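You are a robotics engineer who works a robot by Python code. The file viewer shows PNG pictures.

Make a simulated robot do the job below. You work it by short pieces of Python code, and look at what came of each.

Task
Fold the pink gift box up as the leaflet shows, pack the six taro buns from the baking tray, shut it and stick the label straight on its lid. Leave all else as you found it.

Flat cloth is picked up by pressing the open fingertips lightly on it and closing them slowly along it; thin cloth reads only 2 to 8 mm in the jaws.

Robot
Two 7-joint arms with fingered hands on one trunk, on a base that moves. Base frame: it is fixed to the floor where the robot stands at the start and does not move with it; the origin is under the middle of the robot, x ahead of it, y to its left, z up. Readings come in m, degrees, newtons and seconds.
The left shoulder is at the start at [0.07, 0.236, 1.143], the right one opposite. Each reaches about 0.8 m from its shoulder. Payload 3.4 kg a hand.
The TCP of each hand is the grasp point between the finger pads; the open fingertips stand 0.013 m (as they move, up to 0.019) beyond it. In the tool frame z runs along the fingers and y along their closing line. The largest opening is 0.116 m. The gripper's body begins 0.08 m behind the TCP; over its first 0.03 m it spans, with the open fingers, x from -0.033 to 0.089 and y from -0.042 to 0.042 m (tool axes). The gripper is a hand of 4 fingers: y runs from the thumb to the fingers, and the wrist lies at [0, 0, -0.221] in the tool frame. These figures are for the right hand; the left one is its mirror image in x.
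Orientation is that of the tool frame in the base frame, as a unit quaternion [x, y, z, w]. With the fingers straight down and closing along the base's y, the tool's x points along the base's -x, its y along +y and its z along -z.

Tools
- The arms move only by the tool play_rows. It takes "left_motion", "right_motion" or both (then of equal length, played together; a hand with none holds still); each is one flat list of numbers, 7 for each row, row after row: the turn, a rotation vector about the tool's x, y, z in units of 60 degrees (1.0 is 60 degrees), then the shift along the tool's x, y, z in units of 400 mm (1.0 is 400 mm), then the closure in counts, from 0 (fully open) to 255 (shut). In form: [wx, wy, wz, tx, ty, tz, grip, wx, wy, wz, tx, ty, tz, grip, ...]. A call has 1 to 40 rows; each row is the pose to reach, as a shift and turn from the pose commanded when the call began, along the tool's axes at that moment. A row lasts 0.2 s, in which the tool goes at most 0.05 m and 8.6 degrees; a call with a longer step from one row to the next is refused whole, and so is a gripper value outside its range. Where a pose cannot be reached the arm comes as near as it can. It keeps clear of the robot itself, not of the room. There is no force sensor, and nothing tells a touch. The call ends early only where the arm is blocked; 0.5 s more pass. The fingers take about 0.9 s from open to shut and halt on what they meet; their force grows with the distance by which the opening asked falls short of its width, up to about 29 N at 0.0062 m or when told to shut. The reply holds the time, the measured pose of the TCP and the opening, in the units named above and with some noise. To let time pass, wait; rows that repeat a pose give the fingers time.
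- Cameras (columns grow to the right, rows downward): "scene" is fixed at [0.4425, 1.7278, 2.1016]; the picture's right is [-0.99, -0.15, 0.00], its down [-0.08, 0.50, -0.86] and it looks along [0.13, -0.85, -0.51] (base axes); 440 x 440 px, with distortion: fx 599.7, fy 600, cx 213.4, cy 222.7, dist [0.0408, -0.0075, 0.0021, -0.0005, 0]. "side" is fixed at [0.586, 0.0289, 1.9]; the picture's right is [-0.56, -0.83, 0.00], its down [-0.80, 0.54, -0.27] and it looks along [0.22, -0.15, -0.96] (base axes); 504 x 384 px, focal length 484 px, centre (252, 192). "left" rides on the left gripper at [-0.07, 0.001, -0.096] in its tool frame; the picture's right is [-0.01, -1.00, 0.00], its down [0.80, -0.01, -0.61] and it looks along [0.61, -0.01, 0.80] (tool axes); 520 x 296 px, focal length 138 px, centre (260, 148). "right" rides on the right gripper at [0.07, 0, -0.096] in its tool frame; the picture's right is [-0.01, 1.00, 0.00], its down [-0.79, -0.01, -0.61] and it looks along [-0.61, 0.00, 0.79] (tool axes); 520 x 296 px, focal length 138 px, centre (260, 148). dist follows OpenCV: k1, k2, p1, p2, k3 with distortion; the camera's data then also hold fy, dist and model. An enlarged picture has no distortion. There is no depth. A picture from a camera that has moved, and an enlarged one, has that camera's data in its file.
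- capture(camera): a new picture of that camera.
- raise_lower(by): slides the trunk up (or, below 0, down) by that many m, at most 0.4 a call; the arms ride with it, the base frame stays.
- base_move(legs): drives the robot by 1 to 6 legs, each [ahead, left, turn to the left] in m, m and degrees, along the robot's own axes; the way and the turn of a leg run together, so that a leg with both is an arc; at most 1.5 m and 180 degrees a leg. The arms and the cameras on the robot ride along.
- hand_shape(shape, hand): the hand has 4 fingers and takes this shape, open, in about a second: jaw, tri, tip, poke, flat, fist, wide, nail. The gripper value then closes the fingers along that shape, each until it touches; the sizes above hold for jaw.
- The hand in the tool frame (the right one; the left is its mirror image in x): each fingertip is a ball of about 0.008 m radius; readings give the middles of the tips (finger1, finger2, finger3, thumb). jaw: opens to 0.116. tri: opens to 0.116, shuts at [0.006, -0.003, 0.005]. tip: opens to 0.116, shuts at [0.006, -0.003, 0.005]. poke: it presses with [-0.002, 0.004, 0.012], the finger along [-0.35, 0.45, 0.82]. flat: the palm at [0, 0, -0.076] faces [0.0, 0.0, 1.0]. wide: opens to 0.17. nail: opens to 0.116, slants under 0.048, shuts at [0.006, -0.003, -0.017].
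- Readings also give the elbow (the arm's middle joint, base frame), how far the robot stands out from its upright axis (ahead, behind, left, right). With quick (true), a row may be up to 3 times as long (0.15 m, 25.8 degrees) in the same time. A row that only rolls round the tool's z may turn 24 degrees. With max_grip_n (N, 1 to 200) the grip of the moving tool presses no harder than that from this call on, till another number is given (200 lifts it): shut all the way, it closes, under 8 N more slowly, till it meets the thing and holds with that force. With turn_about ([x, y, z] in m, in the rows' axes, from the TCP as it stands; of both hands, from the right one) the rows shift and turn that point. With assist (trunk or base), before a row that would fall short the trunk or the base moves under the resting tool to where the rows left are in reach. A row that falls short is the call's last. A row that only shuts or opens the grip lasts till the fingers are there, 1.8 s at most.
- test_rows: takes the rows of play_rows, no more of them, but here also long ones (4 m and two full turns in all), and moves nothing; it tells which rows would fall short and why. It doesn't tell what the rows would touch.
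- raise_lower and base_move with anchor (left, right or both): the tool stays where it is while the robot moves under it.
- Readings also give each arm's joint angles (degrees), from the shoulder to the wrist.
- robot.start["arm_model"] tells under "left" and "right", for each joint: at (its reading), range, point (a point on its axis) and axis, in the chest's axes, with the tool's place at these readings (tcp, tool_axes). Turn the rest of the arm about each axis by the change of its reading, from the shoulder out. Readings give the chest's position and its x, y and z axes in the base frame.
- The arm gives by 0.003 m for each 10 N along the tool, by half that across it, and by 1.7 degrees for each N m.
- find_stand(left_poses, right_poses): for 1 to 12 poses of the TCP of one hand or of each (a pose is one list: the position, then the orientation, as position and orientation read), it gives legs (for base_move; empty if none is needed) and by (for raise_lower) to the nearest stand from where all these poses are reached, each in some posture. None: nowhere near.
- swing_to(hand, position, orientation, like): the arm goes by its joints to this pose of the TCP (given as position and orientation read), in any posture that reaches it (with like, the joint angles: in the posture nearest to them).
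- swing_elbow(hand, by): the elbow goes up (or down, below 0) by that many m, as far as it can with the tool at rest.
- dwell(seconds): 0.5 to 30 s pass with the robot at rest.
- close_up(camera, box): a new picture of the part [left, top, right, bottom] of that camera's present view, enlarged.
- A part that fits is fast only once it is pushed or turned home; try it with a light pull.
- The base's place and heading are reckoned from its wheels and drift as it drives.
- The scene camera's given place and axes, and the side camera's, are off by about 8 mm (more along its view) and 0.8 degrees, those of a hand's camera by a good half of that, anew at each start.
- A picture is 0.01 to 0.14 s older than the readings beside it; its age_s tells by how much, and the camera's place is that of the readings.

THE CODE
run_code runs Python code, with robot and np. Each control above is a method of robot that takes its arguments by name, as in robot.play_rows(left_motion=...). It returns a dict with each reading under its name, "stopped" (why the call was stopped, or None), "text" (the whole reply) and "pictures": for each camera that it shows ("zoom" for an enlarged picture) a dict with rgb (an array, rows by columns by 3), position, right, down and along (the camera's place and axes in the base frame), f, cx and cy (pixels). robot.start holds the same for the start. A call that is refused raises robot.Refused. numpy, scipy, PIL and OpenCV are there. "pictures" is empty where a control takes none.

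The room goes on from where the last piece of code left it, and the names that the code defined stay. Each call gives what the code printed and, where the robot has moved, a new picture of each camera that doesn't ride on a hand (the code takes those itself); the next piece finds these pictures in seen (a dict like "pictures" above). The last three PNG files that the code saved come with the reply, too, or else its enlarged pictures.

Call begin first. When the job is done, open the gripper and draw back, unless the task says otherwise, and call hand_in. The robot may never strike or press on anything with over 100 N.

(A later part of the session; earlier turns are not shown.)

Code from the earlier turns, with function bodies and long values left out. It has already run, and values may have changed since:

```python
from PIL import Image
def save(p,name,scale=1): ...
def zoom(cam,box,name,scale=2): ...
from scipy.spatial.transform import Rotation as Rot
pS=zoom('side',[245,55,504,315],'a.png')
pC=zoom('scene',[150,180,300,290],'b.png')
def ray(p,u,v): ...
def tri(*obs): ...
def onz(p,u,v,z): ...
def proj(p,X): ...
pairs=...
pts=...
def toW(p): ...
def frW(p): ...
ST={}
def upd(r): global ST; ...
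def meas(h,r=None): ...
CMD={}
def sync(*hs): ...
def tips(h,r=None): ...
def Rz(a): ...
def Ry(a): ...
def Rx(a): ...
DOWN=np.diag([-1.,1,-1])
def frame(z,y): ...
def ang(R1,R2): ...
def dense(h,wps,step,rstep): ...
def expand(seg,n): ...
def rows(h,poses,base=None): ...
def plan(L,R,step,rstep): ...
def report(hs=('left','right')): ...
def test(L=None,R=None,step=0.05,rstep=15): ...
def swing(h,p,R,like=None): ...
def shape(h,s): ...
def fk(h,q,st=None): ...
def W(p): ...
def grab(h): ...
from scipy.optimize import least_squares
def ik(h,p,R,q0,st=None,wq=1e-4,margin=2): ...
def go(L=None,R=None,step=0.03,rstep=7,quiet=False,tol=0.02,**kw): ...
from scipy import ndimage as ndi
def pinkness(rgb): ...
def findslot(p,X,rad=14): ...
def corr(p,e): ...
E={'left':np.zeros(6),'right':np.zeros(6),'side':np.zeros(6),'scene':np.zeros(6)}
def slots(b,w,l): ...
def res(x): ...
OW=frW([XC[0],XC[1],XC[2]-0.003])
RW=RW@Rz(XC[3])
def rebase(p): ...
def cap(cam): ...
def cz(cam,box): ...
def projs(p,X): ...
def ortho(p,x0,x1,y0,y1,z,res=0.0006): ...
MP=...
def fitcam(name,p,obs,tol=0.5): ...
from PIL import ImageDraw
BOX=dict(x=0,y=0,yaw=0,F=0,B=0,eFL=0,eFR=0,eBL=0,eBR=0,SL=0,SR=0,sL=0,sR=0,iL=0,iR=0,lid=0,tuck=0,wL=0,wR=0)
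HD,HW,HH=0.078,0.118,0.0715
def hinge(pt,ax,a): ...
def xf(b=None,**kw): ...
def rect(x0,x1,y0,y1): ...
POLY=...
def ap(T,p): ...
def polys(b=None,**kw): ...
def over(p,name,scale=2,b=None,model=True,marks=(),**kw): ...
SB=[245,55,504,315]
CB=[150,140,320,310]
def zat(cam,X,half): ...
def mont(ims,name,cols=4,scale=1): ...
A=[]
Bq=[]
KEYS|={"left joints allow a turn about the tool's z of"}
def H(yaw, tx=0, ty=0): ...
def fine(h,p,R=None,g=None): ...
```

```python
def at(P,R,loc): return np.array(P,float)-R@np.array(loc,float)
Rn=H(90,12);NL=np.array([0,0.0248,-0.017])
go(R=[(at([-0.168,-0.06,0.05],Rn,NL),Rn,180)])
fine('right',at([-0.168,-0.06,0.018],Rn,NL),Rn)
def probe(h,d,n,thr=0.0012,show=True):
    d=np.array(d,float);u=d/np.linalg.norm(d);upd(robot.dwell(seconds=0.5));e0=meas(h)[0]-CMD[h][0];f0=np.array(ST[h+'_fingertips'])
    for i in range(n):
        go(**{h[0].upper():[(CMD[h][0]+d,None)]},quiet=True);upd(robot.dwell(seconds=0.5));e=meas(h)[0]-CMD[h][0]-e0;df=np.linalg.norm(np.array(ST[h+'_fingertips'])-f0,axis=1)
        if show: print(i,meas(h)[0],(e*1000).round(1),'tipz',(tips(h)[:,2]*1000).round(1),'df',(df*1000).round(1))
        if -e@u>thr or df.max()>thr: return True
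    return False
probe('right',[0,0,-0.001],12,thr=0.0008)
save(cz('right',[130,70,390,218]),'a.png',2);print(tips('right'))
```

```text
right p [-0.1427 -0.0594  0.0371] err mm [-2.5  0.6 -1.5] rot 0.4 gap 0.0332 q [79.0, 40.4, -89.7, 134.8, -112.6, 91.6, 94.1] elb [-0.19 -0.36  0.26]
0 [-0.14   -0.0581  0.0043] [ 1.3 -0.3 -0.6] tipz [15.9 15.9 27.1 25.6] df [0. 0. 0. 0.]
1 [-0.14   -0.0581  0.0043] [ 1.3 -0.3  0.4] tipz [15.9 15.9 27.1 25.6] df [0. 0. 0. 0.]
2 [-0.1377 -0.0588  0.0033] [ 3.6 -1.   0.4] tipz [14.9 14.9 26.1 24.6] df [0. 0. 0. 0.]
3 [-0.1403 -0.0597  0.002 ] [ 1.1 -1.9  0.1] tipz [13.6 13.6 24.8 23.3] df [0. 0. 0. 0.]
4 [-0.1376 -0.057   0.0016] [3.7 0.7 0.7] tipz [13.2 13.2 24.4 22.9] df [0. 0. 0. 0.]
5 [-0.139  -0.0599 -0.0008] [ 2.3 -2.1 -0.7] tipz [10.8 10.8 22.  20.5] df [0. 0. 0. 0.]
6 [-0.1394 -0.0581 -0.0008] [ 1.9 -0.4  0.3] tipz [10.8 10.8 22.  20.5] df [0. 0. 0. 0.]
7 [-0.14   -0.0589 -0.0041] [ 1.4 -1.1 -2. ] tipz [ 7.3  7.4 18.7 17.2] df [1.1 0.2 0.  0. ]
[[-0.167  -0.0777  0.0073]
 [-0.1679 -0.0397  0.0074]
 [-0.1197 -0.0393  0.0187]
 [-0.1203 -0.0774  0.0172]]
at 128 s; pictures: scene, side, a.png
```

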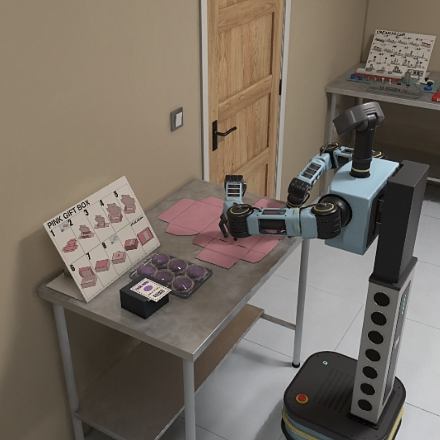

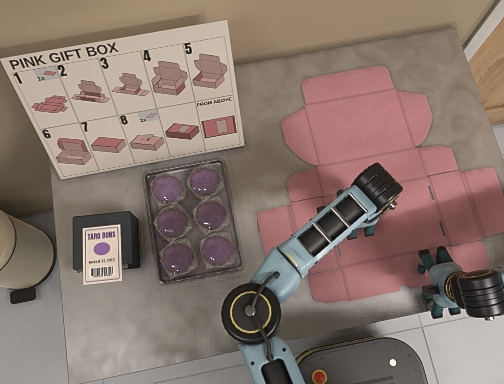

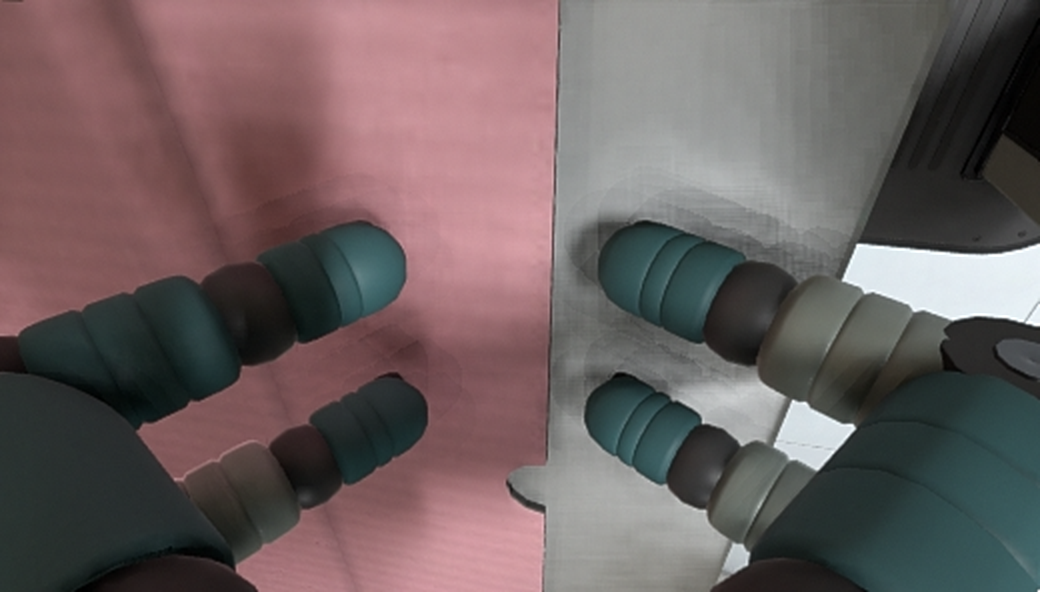

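```python
ims=[]
def ez(p,X=None): return p['rgb']
for d in ([0.007,0,-0.001],[0.004,0,0],[0.003,0,0],[0.003,0,0]):
    go(R=[(CMD['right'][0]+d,None)],step=0.004);print(tips('right')[:2],ST['right_fingertips'][:2]);ims.append(cz('right',[210,90,340,164])['rgb'])
mont(ims,'a.png',2)
```

```text
right p [-0.1328 -0.059  -0.0029] err mm [ 0.4  1.  -0.5] rot 0.2 gap 0.0335 q [76.4, 39.4, -95.0, 130.7, -118.9, 87.3, 92.9] elb [-0.2  -0.36  0.24]
[[-0.1603 -0.078   0.0088]
 [-0.1613 -0.04    0.0087]] [[0.0191, 0.0244, -0.0171], [-0.0189, 0.0255, -0.0173]]
right p [-0.13   -0.0592 -0.003 ] err mm [-0.8  0.8 -0.6] rot 0.2 gap 0.0332 q [76.4, 39.4, -94.8, 129.9, -118.6, 87.1, 92.2] elb [-0.2  -0.36  0.24]
[[-0.1575 -0.0782  0.0087]
 [-0.1585 -0.0402  0.0086]] [[0.0191, 0.0244, -0.0171], [-0.0189, 0.0255, -0.0173]]
right p [-0.1258 -0.0594 -0.0009] err mm [0.4 0.6 1.5] rot 0.3 gap 0.0339 q [76.5, 39.3, -94.6, 129.3, -118.3, 86.9, 91.5] elb [-0.2  -0.36  0.24]
[[-0.1531 -0.0786  0.0108]
 [-0.1543 -0.0406  0.0109]] [[0.0191, 0.0244, -0.0171], [-0.0189, 0.0255, -0.0173]]
right p [-0.1241 -0.0579 -0.0002] err mm [-0.9  2.1  2.2] rot 0.3 gap 0.0338 q [76.6, 39.1, -94.4, 128.7, -118.1, 86.7, 91.0] elb [-0.2  -0.36  0.24]
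[[-0.1514 -0.0772  0.0115]
 [-0.1527 -0.0392  0.0116]] [[0.0191, 0.0244, -0.0171], [-0.0189, 0.0255, -0.0173]]
at 131 s; pictures: scene, side, a.png
```

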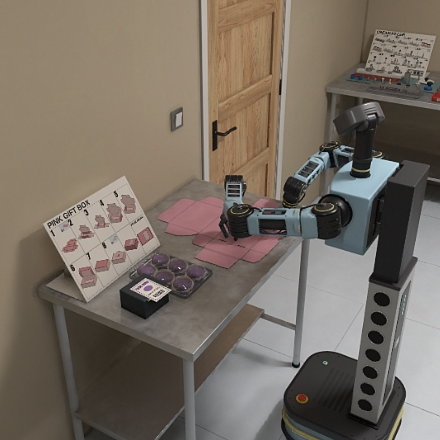

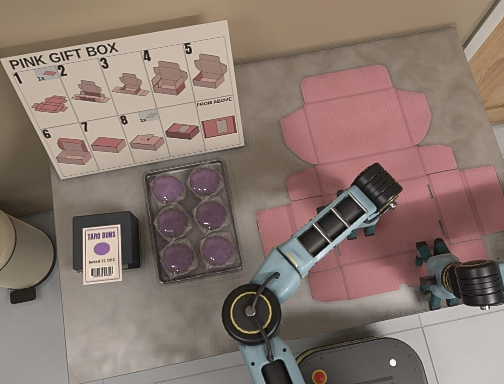

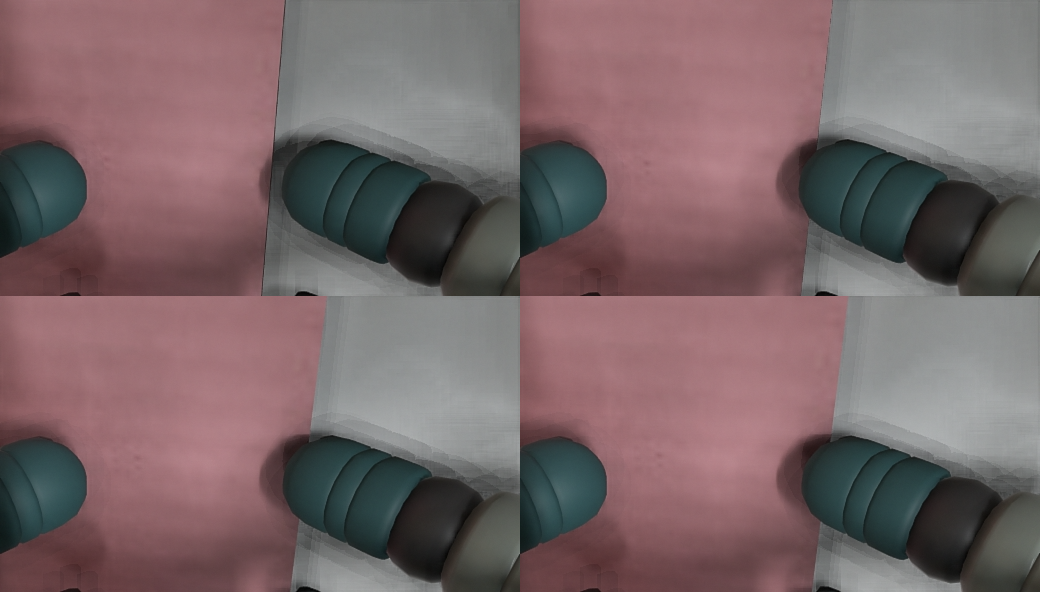

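```python
go(R=[(CMD['right'][0]+[0,0,0.015],None)],quiet=True)
Rn=H(90,4)
go(R=[(at([-0.166,-0.06,0.02],Rn,NL),Rn,170)]);print(ST['right_fingertips'])
fine('right',at([-0.166,-0.06,0.015],Rn,NL),Rn)
go(R=[(CMD['right'][0]+[0,0,-0.008],None)],step=0.003);print(tips('right'))
ims=[]
for d in ([0.005,0,0],[0.004,0,0],[0.003,0,0],[0.003,0,0]):
    go(R=[(CMD['right'][0]+d,None)],step=0.004);print(tips('right'));ims.append(cz('right',[210,90,340,164])['rgb'])
mont(ims,'a.png',2)
```

```text
right p [-0.1386 -0.0589  0.0051] err mm [1.5 1.1 0.3] rot 0.3 gap 0.0386 q [76.4, 38.8, -91.5, 126.6, -108.6, 88.5, 88.4] elb [-0.19 -0.36  0.24]
[[0.0182, 0.0256, -0.0158], [-0.0192, 0.0257, -0.0163], [-0.0188, -0.0264, -0.0157], [0.018, -0.0253, -0.0164]]
right p [-0.14   -0.0609 -0.0051] err mm [ 0.1 -0.9  3.1] rot 0.2 gap 0.0369 q [75.3, 39.1, -92.5, 126.4, -110.3, 87.5, 88.2] elb [-0.19 -0.36  0.24]
[[-0.166  -0.08    0.0101]
 [-0.1664 -0.0415  0.0098]
 [-0.1148 -0.042   0.0123]
 [-0.1158 -0.0788  0.0131]]
right p [-0.1382 -0.0588 -0.0039] err mm [-3.2  1.2  4.3] rot 0.3 gap 0.0387 q [75.4, 39.0, -92.2, 125.6, -109.7, 87.4, 87.3] elb [-0.2  -0.36  0.24]
[[-0.1655 -0.0782  0.0105]
 [-0.1656 -0.0401  0.0104]
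 [-0.113  -0.0399  0.0134]
 [-0.114  -0.0767  0.0141]]
right p [-0.1341 -0.0593 -0.0039] err mm [-3.   0.7  4.3] rot 0.5 gap 0.0395 q [75.4, 38.8, -92.0, 124.8, -109.5, 87.3, 86.7] elb [-0.2  -0.36  0.24]
[[-0.1613 -0.0787  0.0105]
 [-0.1614 -0.0406  0.0104]
 [-0.1088 -0.0404  0.0133]
 [-0.1098 -0.0772  0.0141]]
right p [-0.1316 -0.0599 -0.0049] err mm [-3.5  0.1  3.3] rot 0.5 gap 0.0381 q [75.5, 38.8, -91.9, 124.2, -109.2, 87.2, 86.0] elb [-0.2  -0.36  0.24]
[[-0.1588 -0.0792  0.0095]
 [-0.1589 -0.0411  0.0094]
 [-0.1063 -0.041   0.0123]
 [-0.1066 -0.0789  0.0129]]
right p [-0.1278 -0.0598 -0.0049] err mm [-2.7  0.2  3.3] rot 0.6 gap 0.0385 q [75.5, 38.7, -91.8, 123.5, -109.0, 87.1, 85.4] elb [-0.19 -0.36  0.24]
[[-0.1549 -0.0792  0.0096]
 [-0.1551 -0.0411  0.0095]
 [-0.1025 -0.0409  0.0123]
 [-0.1027 -0.0788  0.0129]]
at 138 s; pictures: scene, side, a.png
```

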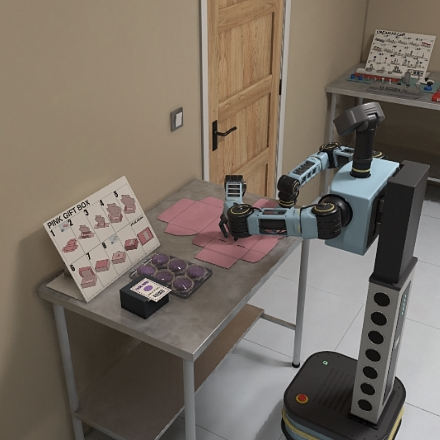

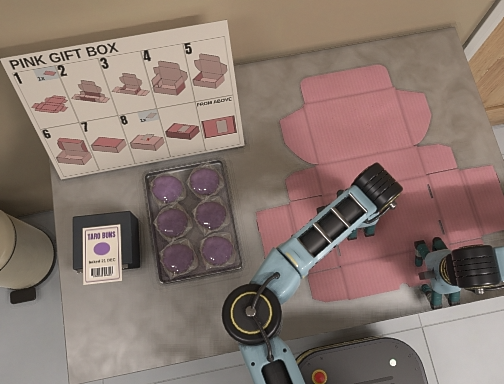

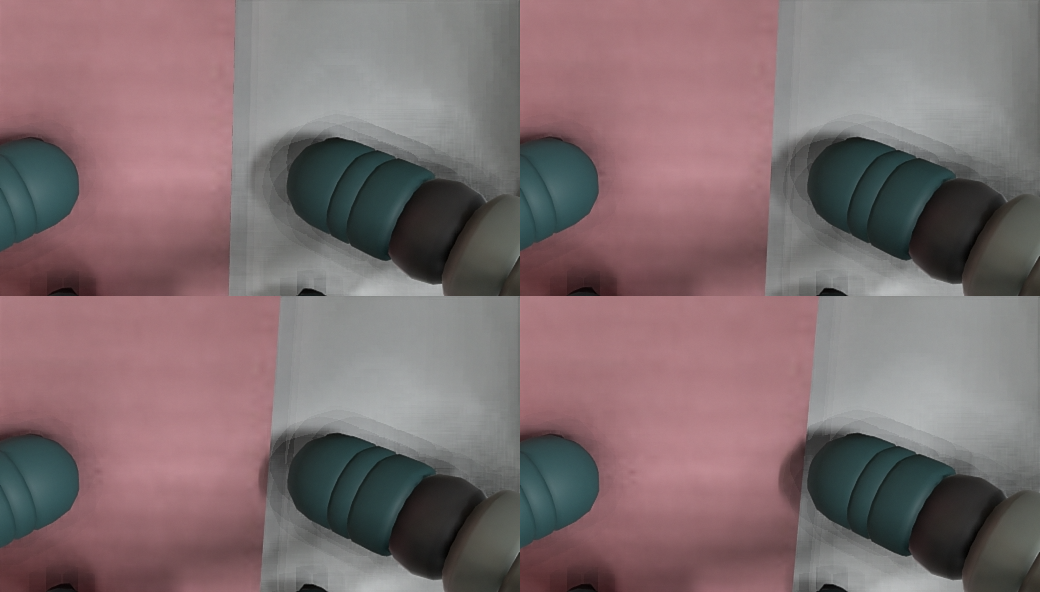

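```python
go(R=[(CMD['right'][0]+[0,0,0.03],None)],quiet=True);report()
def edgefit(ps,keys,panels=None,rng=6,it=4,verbose=True,prior=None):
    b=dict(BOX);sc={k:(0.001 if k in('x','y') else 1.0) for k in keys}
    loc=[]
    for k in (panels or POLY):
        v=np.array([(a,c,0.0015) for a,c in POLY[k]])
        for i in range(len(v)):
            L=np.linalg.norm(v[i]-v[i-1]);n=int(L/0.006)
            for t in (np.arange(n)+.5)/max(n,1): loc.append((k,v[i-1]+(v[i]-v[i-1])*t,(v[i]-v[i-1])/L))
    ks=np.array([l[0] for l in loc]);LP=np.array([l[1] for l in loc]);LT=np.array([l[2] for l in loc])
    def pts3(b,off=0):
        T=xf(b);X=np.zeros_like(LP)
        for k in set(ks): X[ks==k]=ap(T[k],LP[ks==k]+off*LT[ks==k])
        return X
    K=[ndi.gaussian_filter(pinkness(p['rgb']),0.7) for p in ps];G=[ndi.gaussian_filter(p['rgb'].astype(float).mean(-1),0.7) for p in ps]
    for _ in range(it):
        obs=[];X=pts3(b);X2=pts3(b,0.001)
        for p,k,g in zip(ps,K,G):
            u=projs(p,X);t=projs(p,X2)-u;t/=np.linalg.norm(t,axis=1,keepdims=True)+1e-9;nn=np.c_[-t[:,1],t[:,0]];s=np.arange(-rng,rng+.01,.25)
            U=u[:,None]+s[None,:,None]*nn[:,None]-.5;v=ndi.map_coordinates(k,[U[...,1],U[...,0]],order=1,cval=np.nan)
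            lo=np.minimum(v[:,0],v[:,-1]);hi=np.maximum(v[:,0],v[:,-1]);ok=(hi>0.27)&(lo<0.15)&(lo>0.0)&np.isfinite(v).all(1)
            fr=np.clip((v-lo[:,None])/(hi-lo+1e-9)[:,None],0,1).mean(1);d=np.where(v[:,0]>v[:,-1],fr-.5,.5-fr)*2*rng
            obs.append((p,np.where(ok)[0],(u+d[:,None]*nn)[ok],nn[ok]))
        def f(x):
            bb=dict(b,**{k:BOX[k]+v*sc[k] for k,v in zip(keys,x)});X=pts3(bb)
            return np.r_[np.concatenate([((projs(p,X[i])-u)*n).sum(1) for p,i,u,n in obs]),x*0.02]
        s=least_squares(f,np.array([(b[k]-BOX[k])/sc[k] for k in keys]),loss='cauchy',f_scale=1.0);b.update({k:BOX[k]+v*sc[k] for k,v in zip(keys,s.x)})
    if verbose: print({k:round(float(b[k]),4) for k in keys},'n',[len(o[1]) for o in obs],'med',np.median(np.abs(s.fun)).round(2))
    BOX.update(b)
p=cz('side',SB);edgefit([p],['x','y','yaw'],rng=10);over(p,'a.png')
```

```text
left p [0.0193 0.0762 0.0159] err mm [-0.7  1.2  0.9] rot 0.2 gap 0.0268 q [80.2, 19.7, -86.8, 80.6, -99.2, 88.3, 60.8] elb [-0.16  0.33  0.25]
right p [-0.1255 -0.0597  0.0211] err mm [-0.5  0.3 -0.7] rot 0.3 gap 0.039 q [77.8, 38.8, -89.1, 125.0, -105.8, 89.8, 86.2] elb [-0.19 -0.36  0.25]
{'x': 0.0038, 'y': 0.0011, 'yaw': 0.3962} n [278] med 0.56
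at 139 s; pictures: scene, side, a.png
```

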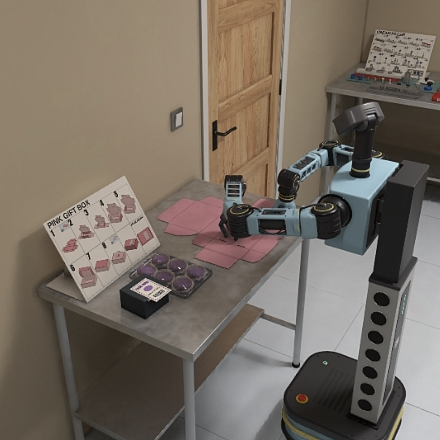

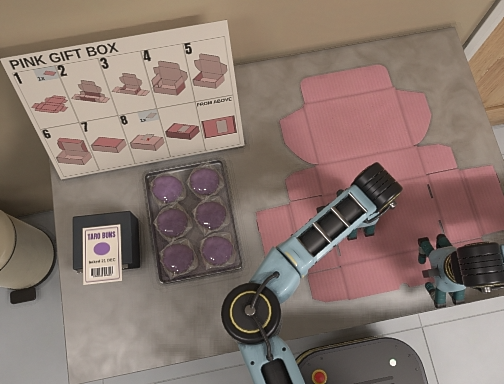

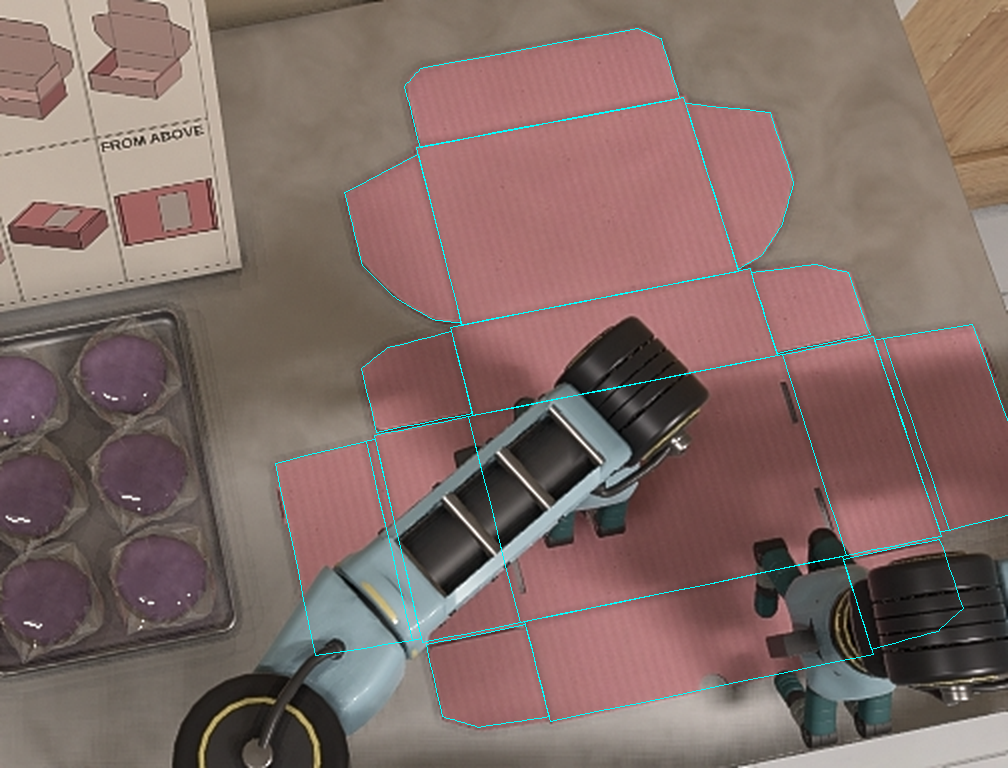

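```python
go(L=[(CMD['left'][0]+[0,0,-0.003],None)])
Rn=H(90,7.5)
fine('right',at([-0.160,-0.06,0.016],Rn,NL),Rn)
go(R=[(CMD['right'][0]+[0,0,-0.008],None)],step=0.003);print(tips('right'))
ims=[]
for d in ([0.005,0,0],[0.004,0,0],[0.003,0,0],[0.003,0,0]):
    go(R=[(CMD['right'][0]+d,None)],step=0.004);print(tips('right')[[0,3]]);ims.append(cz('right',[210,90,340,164])['rgb'])
mont(ims,'a.png',2)
```

```text
left p [0.0203 0.0763 0.0178] err mm [0.3 1.3 5.8] rot 0.3 gap 0.0232 q [80.2, 19.5, -86.9, 80.4, -99.2, 88.5, 60.8] elb [-0.15  0.33  0.25]
right p [-0.1364 -0.0594 -0.0056] err mm [-3.2  0.6 -0. ] rot 0.3 gap 0.0363 q [75.0, 39.4, -92.8, 127.8, -114.0, 87.4, 89.3] elb [-0.2  -0.36  0.24]
[[-0.1635 -0.0786  0.0087]
 [-0.1634 -0.0402  0.0098]
 [-0.1122 -0.0406  0.0133]
 [-0.1125 -0.0785  0.0137]]
right p [-0.1307 -0.0588 -0.002 ] err mm [-2.5  1.2  3.6] rot 0.6 gap 0.0386 q [75.3, 39.2, -92.3, 126.5, -113.1, 87.3, 88.3] elb [-0.2  -0.36  0.24]
[[-0.1582 -0.0777  0.0105]
 [-0.1069 -0.078   0.0172]]
right p [-0.1266 -0.0595 -0.0025] err mm [-2.4  0.5  3.1] rot 0.3 gap 0.0388 q [75.5, 39.0, -93.0, 125.6, -113.3, 86.5, 87.8] elb [-0.19 -0.36  0.24]
[[-0.1551 -0.0784  0.0099]
 [-0.1028 -0.0785  0.0168]]
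right p [-0.1239 -0.0601 -0.0037] err mm [-2.7 -0.1  1.9] rot 0.5 gap 0.0381 q [75.5, 38.9, -93.0, 125.1, -113.3, 86.3, 87.4] elb [-0.19 -0.36  0.24]
[[-0.1526 -0.0795  0.0087]
 [-0.1001 -0.0792  0.0155]]
right p [-0.1214 -0.0587 -0.0028] err mm [-3.2  1.3  2.8] rot 0.5 gap 0.0383 q [75.5, 38.7, -92.8, 124.6, -113.1, 86.2, 86.9] elb [-0.2  -0.36  0.24]
[[-0.1501 -0.078   0.0096]
 [-0.0975 -0.0778  0.0164]]
at 146 s; pictures: scene, side, a.png
```

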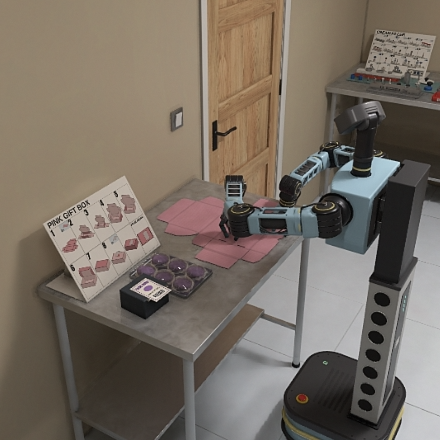

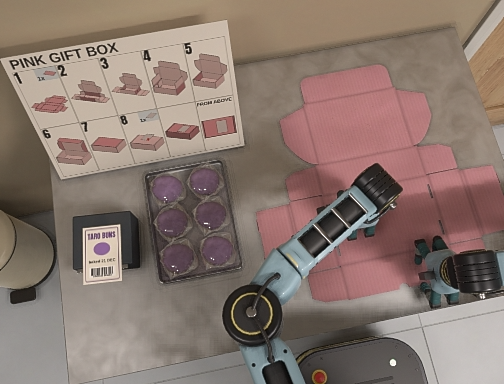

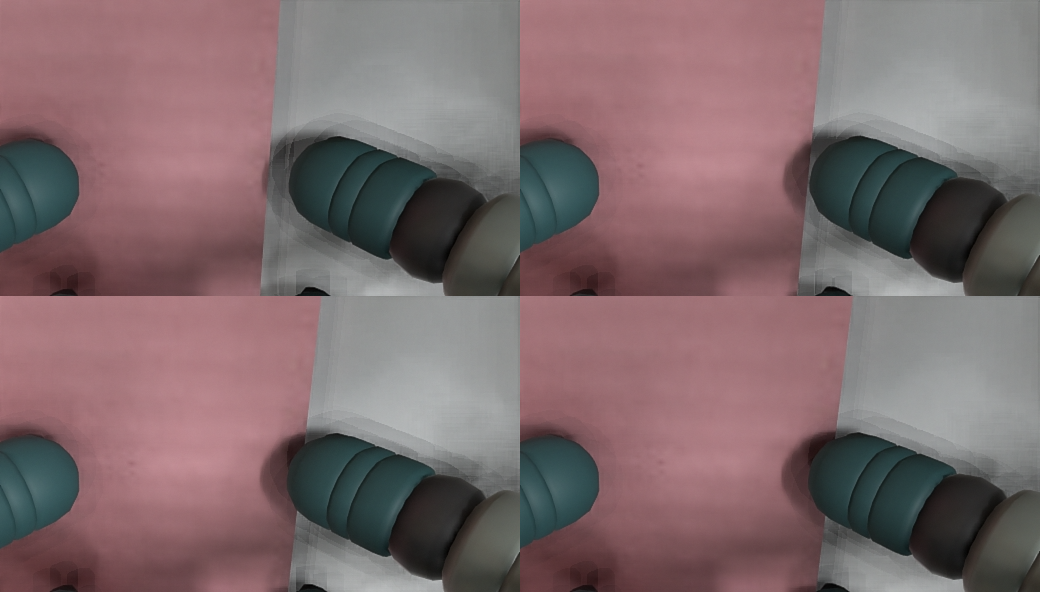

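```python
ims=[]
for d in ([0.003,0,0],[0.002,0,0],[0.0,0,0.006],[0.001,0,0.008]):
    go(R=[(CMD['right'][0]+d,None)],step=0.002);print(tips('right')[[0,3]]);ims.append(cz('right',[210,90,340,164])['rgb'])
mont(ims,'a.png',2);over(cz('side',SB),'b.png')
```

```text
right p [-0.1195 -0.0595 -0.0026] err mm [-4.3  0.5  3. ] rot 0.6 gap 0.0385 q [75.6, 38.9, -92.7, 124.1, -112.9, 86.0, 86.2] elb [-0.19 -0.36  0.24]
[[-0.1482 -0.0789  0.0098]
 [-0.0956 -0.0785  0.0166]]
right p [-0.1173 -0.0588 -0.0029] err mm [-4.1  1.2  2.7] rot 0.4 gap 0.0381 q [75.6, 39.0, -92.7, 123.9, -113.1, 85.9, 85.9] elb [-0.19 -0.36  0.24]
[[-0.146  -0.0782  0.0094]
 [-0.0935 -0.0778  0.0164]]
right p [-0.1148 -0.0613 -0.0001] err mm [-1.6 -1.3 -0.5] rot 0.3 gap 0.0386 q [75.9, 38.9, -92.4, 124.2, -113.1, 86.4, 86.4] elb [-0.19 -0.36  0.25]
[[-0.1436 -0.0807  0.012 ]
 [-0.0911 -0.0803  0.0193]]
right p [-0.1126 -0.0608  0.0076] err mm [-0.5 -0.8 -0.8] rot 0.2 gap 0.0377 q [76.5, 39.1, -91.6, 124.5, -112.2, 87.1, 86.4] elb [-0.19 -0.36  0.25]
[[-0.1416 -0.0799  0.0197]
 [-0.0891 -0.08    0.027 ]]
at 150 s; pictures: scene, side, a.png, b.png
```

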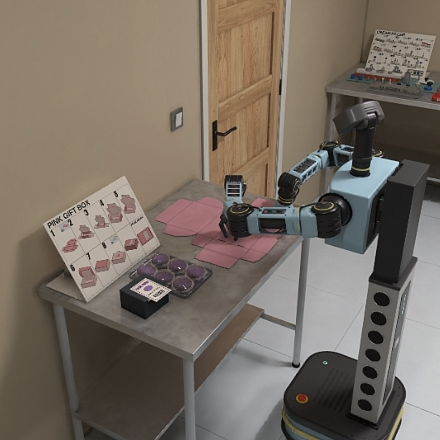

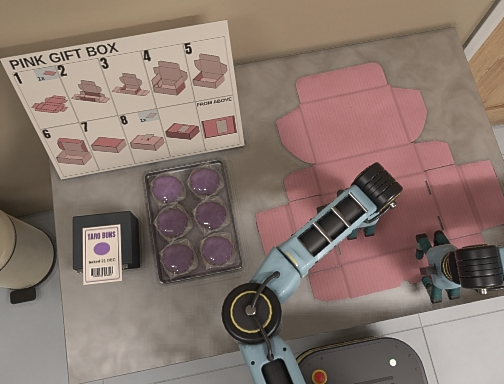

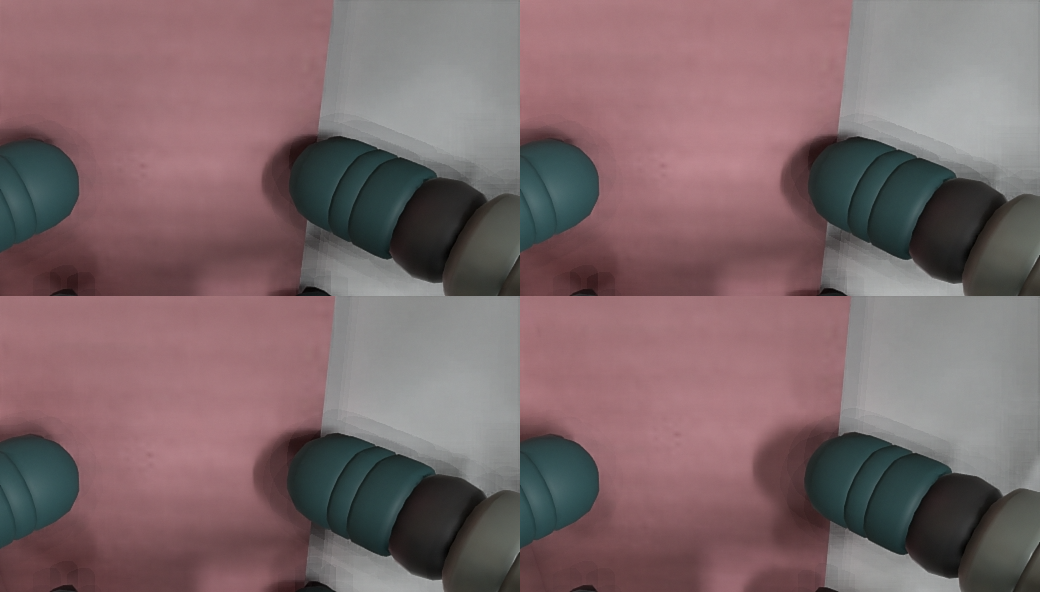

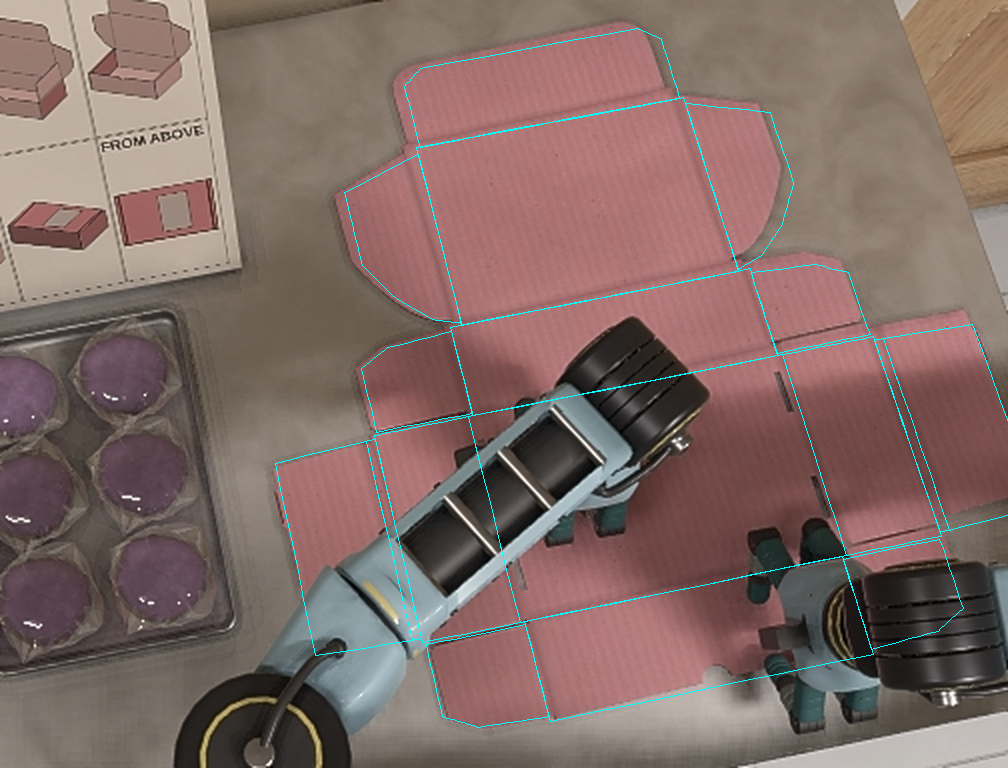

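```python
go(L=[(CMD['left'][0]+[0,0,0.12],None,60)],R=[([-0.15,-0.2,0.15],H(90))],quiet=True)
shape('right','jaw')
p=cap('scene');print('leg',onz(p,296,365,-0.8595))
def robW():
    x,y,a=ST['robot x, y, heading'];return toW([x,y,0])[:2],a-np.degrees(np.arctan2(RW[1,0],RW[0,0]))
def base(x,y,a=0):
    p,h=robW();d=Rz(-h)@np.r_[x-p[0],y-p[1],0]
    r=upd(robot.base_move(legs=[[float(d[0]),float(d[1]),0]]+([[0,0,float(a-h)]] if abs(a-h)>1.5 else [])));print(r['stopped'],robW());sync()
print(robW())
base(-0.50,-0.13)
```

```text
leg [-0.1436 -0.2642 -0.8595]
(array([-0.4905,  0.0223]), np.float64(0.3945651501618137))
None (array([-0.4965, -0.1277]), np.float64(0.29456515016181584))
at 156 s; pictures: scene, side
```

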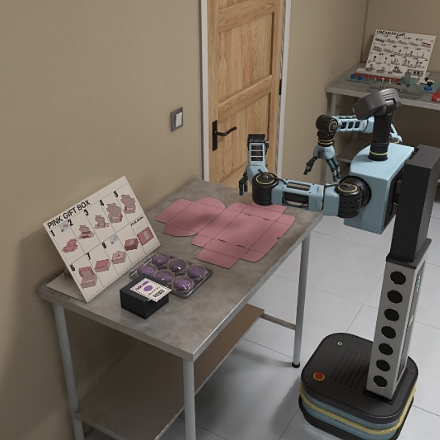

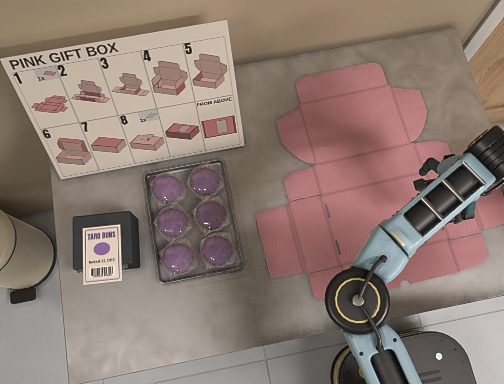

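```python
RWf,OWf=RW.copy(),OW.copy()
def W(p,cam='left'):
    Rr,Oo=(RWf,OWf) if cam in('side','scene') else (RW,OW)
    q=dict(p);q['position']=Rr.T@(np.array(p['position'])-Oo)
    for k in ('right','down','along'): q[k]=Rr.T@np.array(p[k])
    return q
def cap(cam): return corr(W(robot.capture(camera=cam)['pictures'][cam],cam),E[cam])
def cz(cam,box): return corr(W(robot.close_up(camera=cam,box=[float(b) for b in box])['pictures']['zoom'],cam),E[cam])
go(L=[([-0.02,0.06,0.12],H(90))],quiet=True)
BOX.update(x=0.009,y=0.004,yaw=1.5)
p=cz('side',SB);edgefit([p],['x','y','yaw'],rng=8);b0=dict(BOX)
a=cap('left');edgefit([a],['x','y','yaw'],rng=6);over(a,'a.png');BOX.update(b0)
go(L=[([-0.03,0.04,0.10],H(40))],quiet=True)
a=cap('left');edgefit([a],['x','y','yaw'],rng=6);over(a,'b.png');BOX.update(b0)
```

```text
{'x': 0.0092, 'y': 0.0014, 'yaw': 2.0904} n [320] med 0.62
{'x': 0.0077, 'y': -0.002, 'yaw': 2.3847} n [184] med 0.39
{'x': 0.0081, 'y': -0.0015, 'yaw': 1.9084} n [135] med 0.51
at 160 s; pictures: scene, side, a.png, b.png
```

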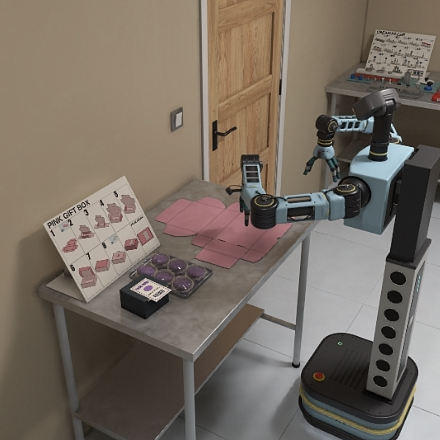

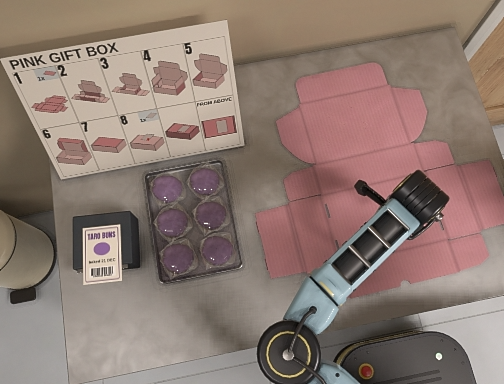

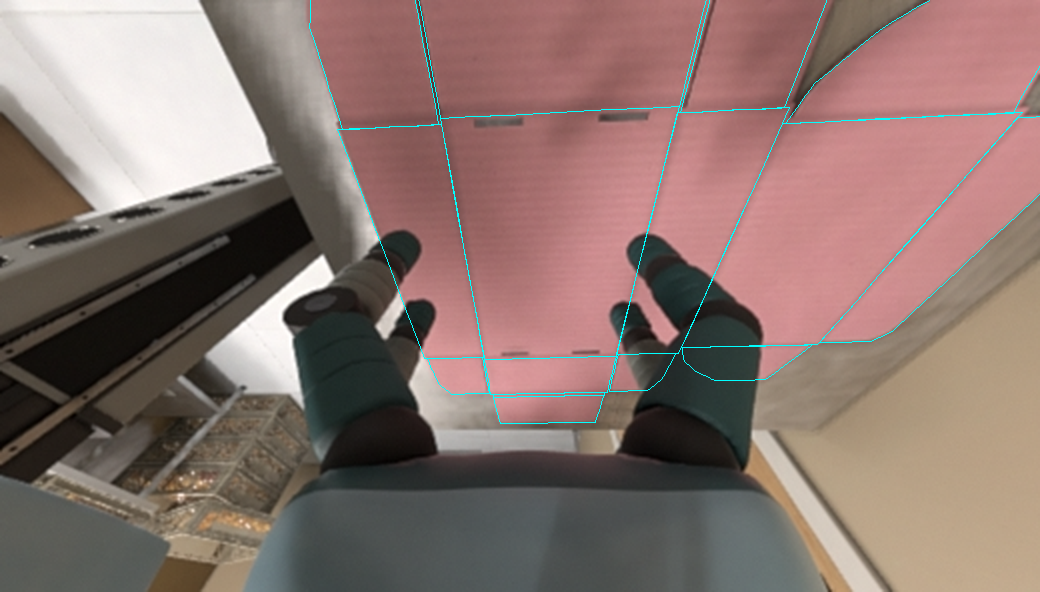

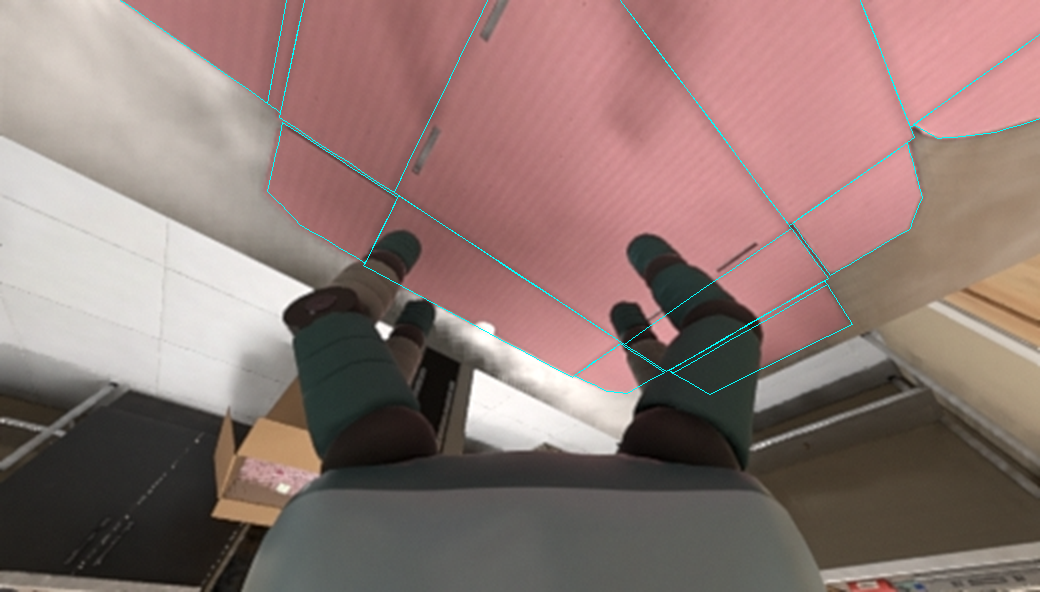

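```python
OW=OW+RW@np.array([-0.0013,-0.0031,0]);sync()
go(R=[([-0.15,-0.45,0.15],H(90))],quiet=True)
go(L=[([0.01,0.02,0.04],H(90),40)],quiet=True)
fine('left',[0.01,0.02,0.022],H(90));report(['left'])
go(L=[([0.01,0.02,0.0135],None)],step=0.003)
go(L=[([-0.03,-0.03,0.0135],H(88))],step=0.01)
over(cz('side',SB),'a.png',x=-0.03,y=-0.05,yaw=0)
```

```text
left p [0.0094 0.0207 0.0224] err mm [-0.6  0.7  0.4] rot 0.6 gap 0.0987 q [77.9, 35.4, -83.9, 90.0, -100.2, 89.1, 53.4] elb [-0.2   0.25  0.26]
left p [0.0106 0.019  0.0154] err mm [ 0.6 -1.   1.9] rot 0.6 gap 0.0987 q [77.3, 35.0, -84.2, 89.3, -100.7, 88.3, 53.3] elb [-0.19  0.24  0.26]
left p [-0.0295 -0.0317  0.0156] err mm [ 0.5 -1.7  2.1] rot 0.6 gap 0.0983 q [76.6, 31.3, -85.0, 96.7, -102.0, 89.6, 62.7] elb [-0.19  0.23  0.25]
at 167 s; pictures: scene, side, a.png
```

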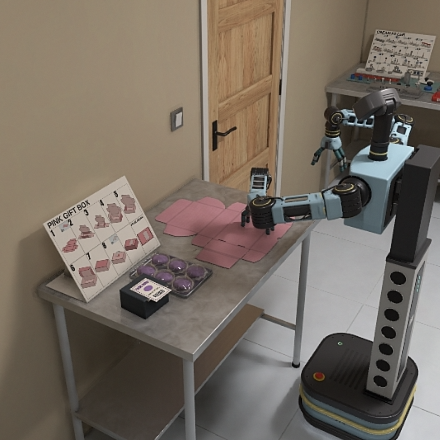

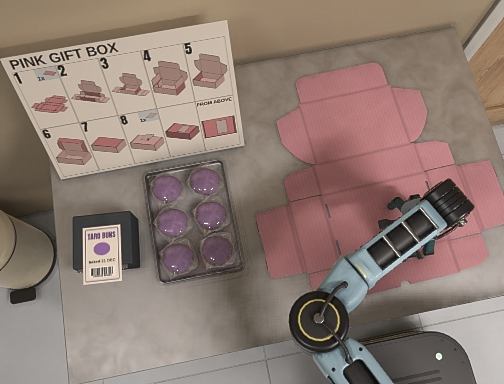

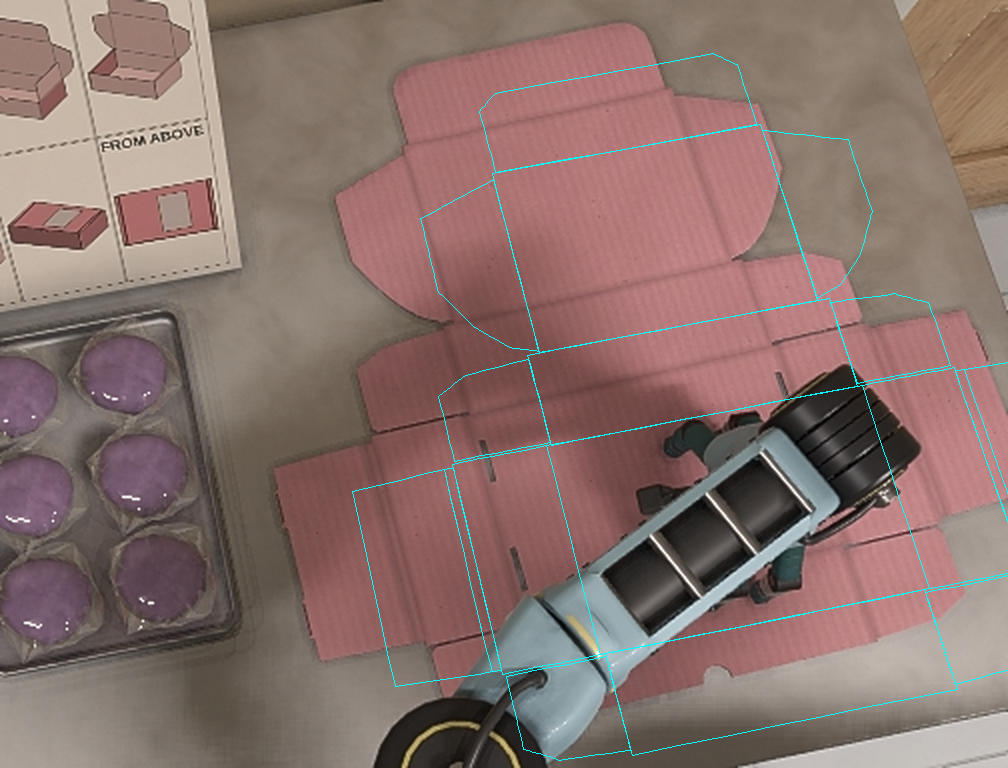

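```python
go(L=[([0.0,0.0,0.025],H(90),0)],step=0.01)
for z in (0.018,0.015,0.013,0.011):
    go(L=[([0.0,0.0,z],None)],step=0.003);print(ST['left_fingertips'])
go(L=[([-0.02,-0.025,0.011],None)],step=0.005)
over(cz('side',SB),'a.png')
```

```text
left p [ 0.0017 -0.0007  0.0259] err mm [ 1.7 -0.7  0.9] rot 0.4 gap 0.1154 q [77.8, 33.2, -83.6, 91.1, -100.4, 90.0, 56.9] elb [-0.19  0.24  0.25]
left p [ 0.0007 -0.0007  0.0187] err mm [ 0.7 -0.7  0.7] rot 0.5 gap 0.1154 q [77.3, 33.0, -84.0, 90.8, -100.9, 89.4, 56.8] elb [-0.19  0.23  0.25]
[[-0.0198, 0.066, 0.004], [0.0188, 0.066, 0.0045], [0.0191, -0.0668, 0.0037], [-0.0188, -0.0661, 0.005]]
left p [ 0.0025 -0.0016  0.0157] err mm [ 2.5 -1.6  0.7] rot 0.5 gap 0.1154 q [77.0, 32.9, -84.1, 90.5, -101.1, 89.1, 56.7] elb [-0.19  0.24  0.25]
[[-0.0198, 0.066, 0.004], [0.0188, 0.066, 0.0045], [0.0191, -0.0668, 0.0037], [-0.0188, -0.0661, 0.005]]
left p [0.0023 0.0003 0.014 ] err mm [2.3 0.3 1. ] rot 0.2 gap 0.1154 q [76.9, 32.8, -84.2, 90.3, -101.2, 88.9, 56.6] elb [-0.19  0.24  0.25]
[[-0.0198, 0.066, 0.004], [0.0189, 0.0666, 0.0053], [0.0191, -0.0668, 0.0037], [-0.0188, -0.0661, 0.005]]
left p [0.0024 0.0003 0.0135] err mm [2.4 0.3 2.5] rot 0.2 gap 0.1158 q [76.9, 32.8, -84.2, 90.2, -101.3, 88.8, 56.5] elb [-0.19  0.24  0.25]
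[[-0.019, 0.0676, 0.0035], [0.0193, 0.0668, 0.0042], [0.0191, -0.0668, 0.0037], [-0.0188, -0.0661, 0.005]]
left p [-0.0172 -0.0253  0.0153] err mm [ 2.8 -0.3  4.3] rot 0.2 gap 0.1155 q [76.5, 30.9, -84.5, 93.7, -101.9, 89.4, 61.8] elb [-0.19  0.23  0.25]
at 173 s; pictures: scene, side, a.png
```

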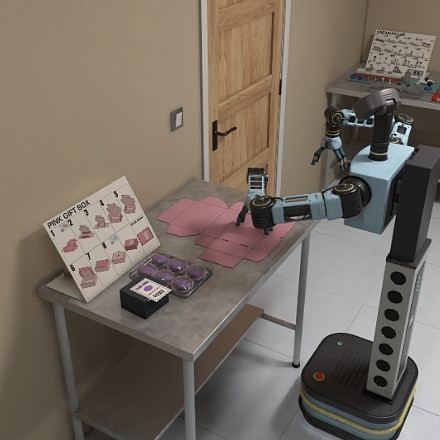

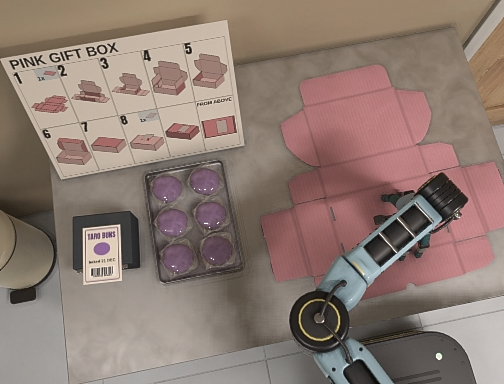

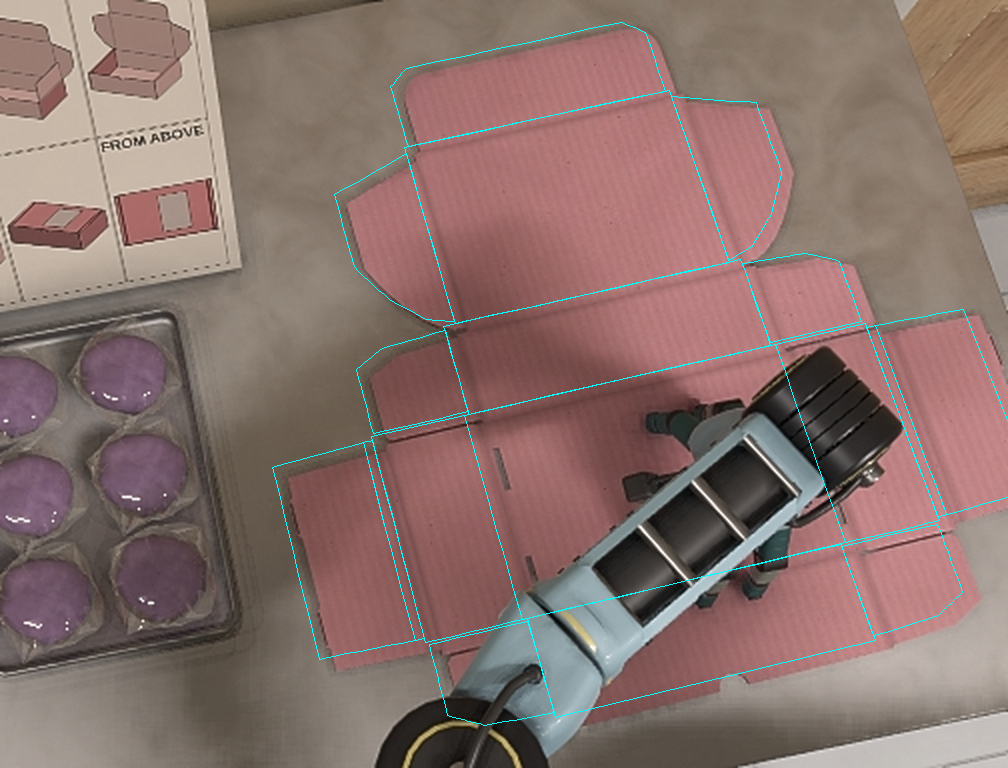

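```python
BOX.update(x=0.001,y=-0.008)
p=cz('side',SB);edgefit([p],['x','y','yaw'],rng=8)
go(L=[([-0.04,-0.05,0.011],None)],step=0.008);print(ST['left_fingertips'])
BOX['x']-=0.013;BOX['y']-=0.016
p=cz('side',SB);edgefit([p],['x','y','yaw'],rng=14,it=6);over(p,'a.png')
```

```text
{'x': 0.0014, 'y': -0.0081, 'yaw': 2.4497} n [293] med 0.58
left p [-0.0361 -0.048   0.0137] err mm [3.9 2.  2.7] rot 0.5 gap 0.1142 q [76.1, 28.8, -84.8, 96.7, -102.5, 90.0, 66.8] elb [-0.18  0.22  0.24]
[[-0.0186, 0.0665, 0.0043], [0.0189, 0.0664, 0.0041], [0.0191, -0.0661, 0.0051], [-0.0191, -0.0652, 0.0037]]
{'x': -0.0092, 'y': -0.0199, 'yaw': 2.8082} n [334] med 0.67
at 174 s; pictures: scene, side, a.png
```

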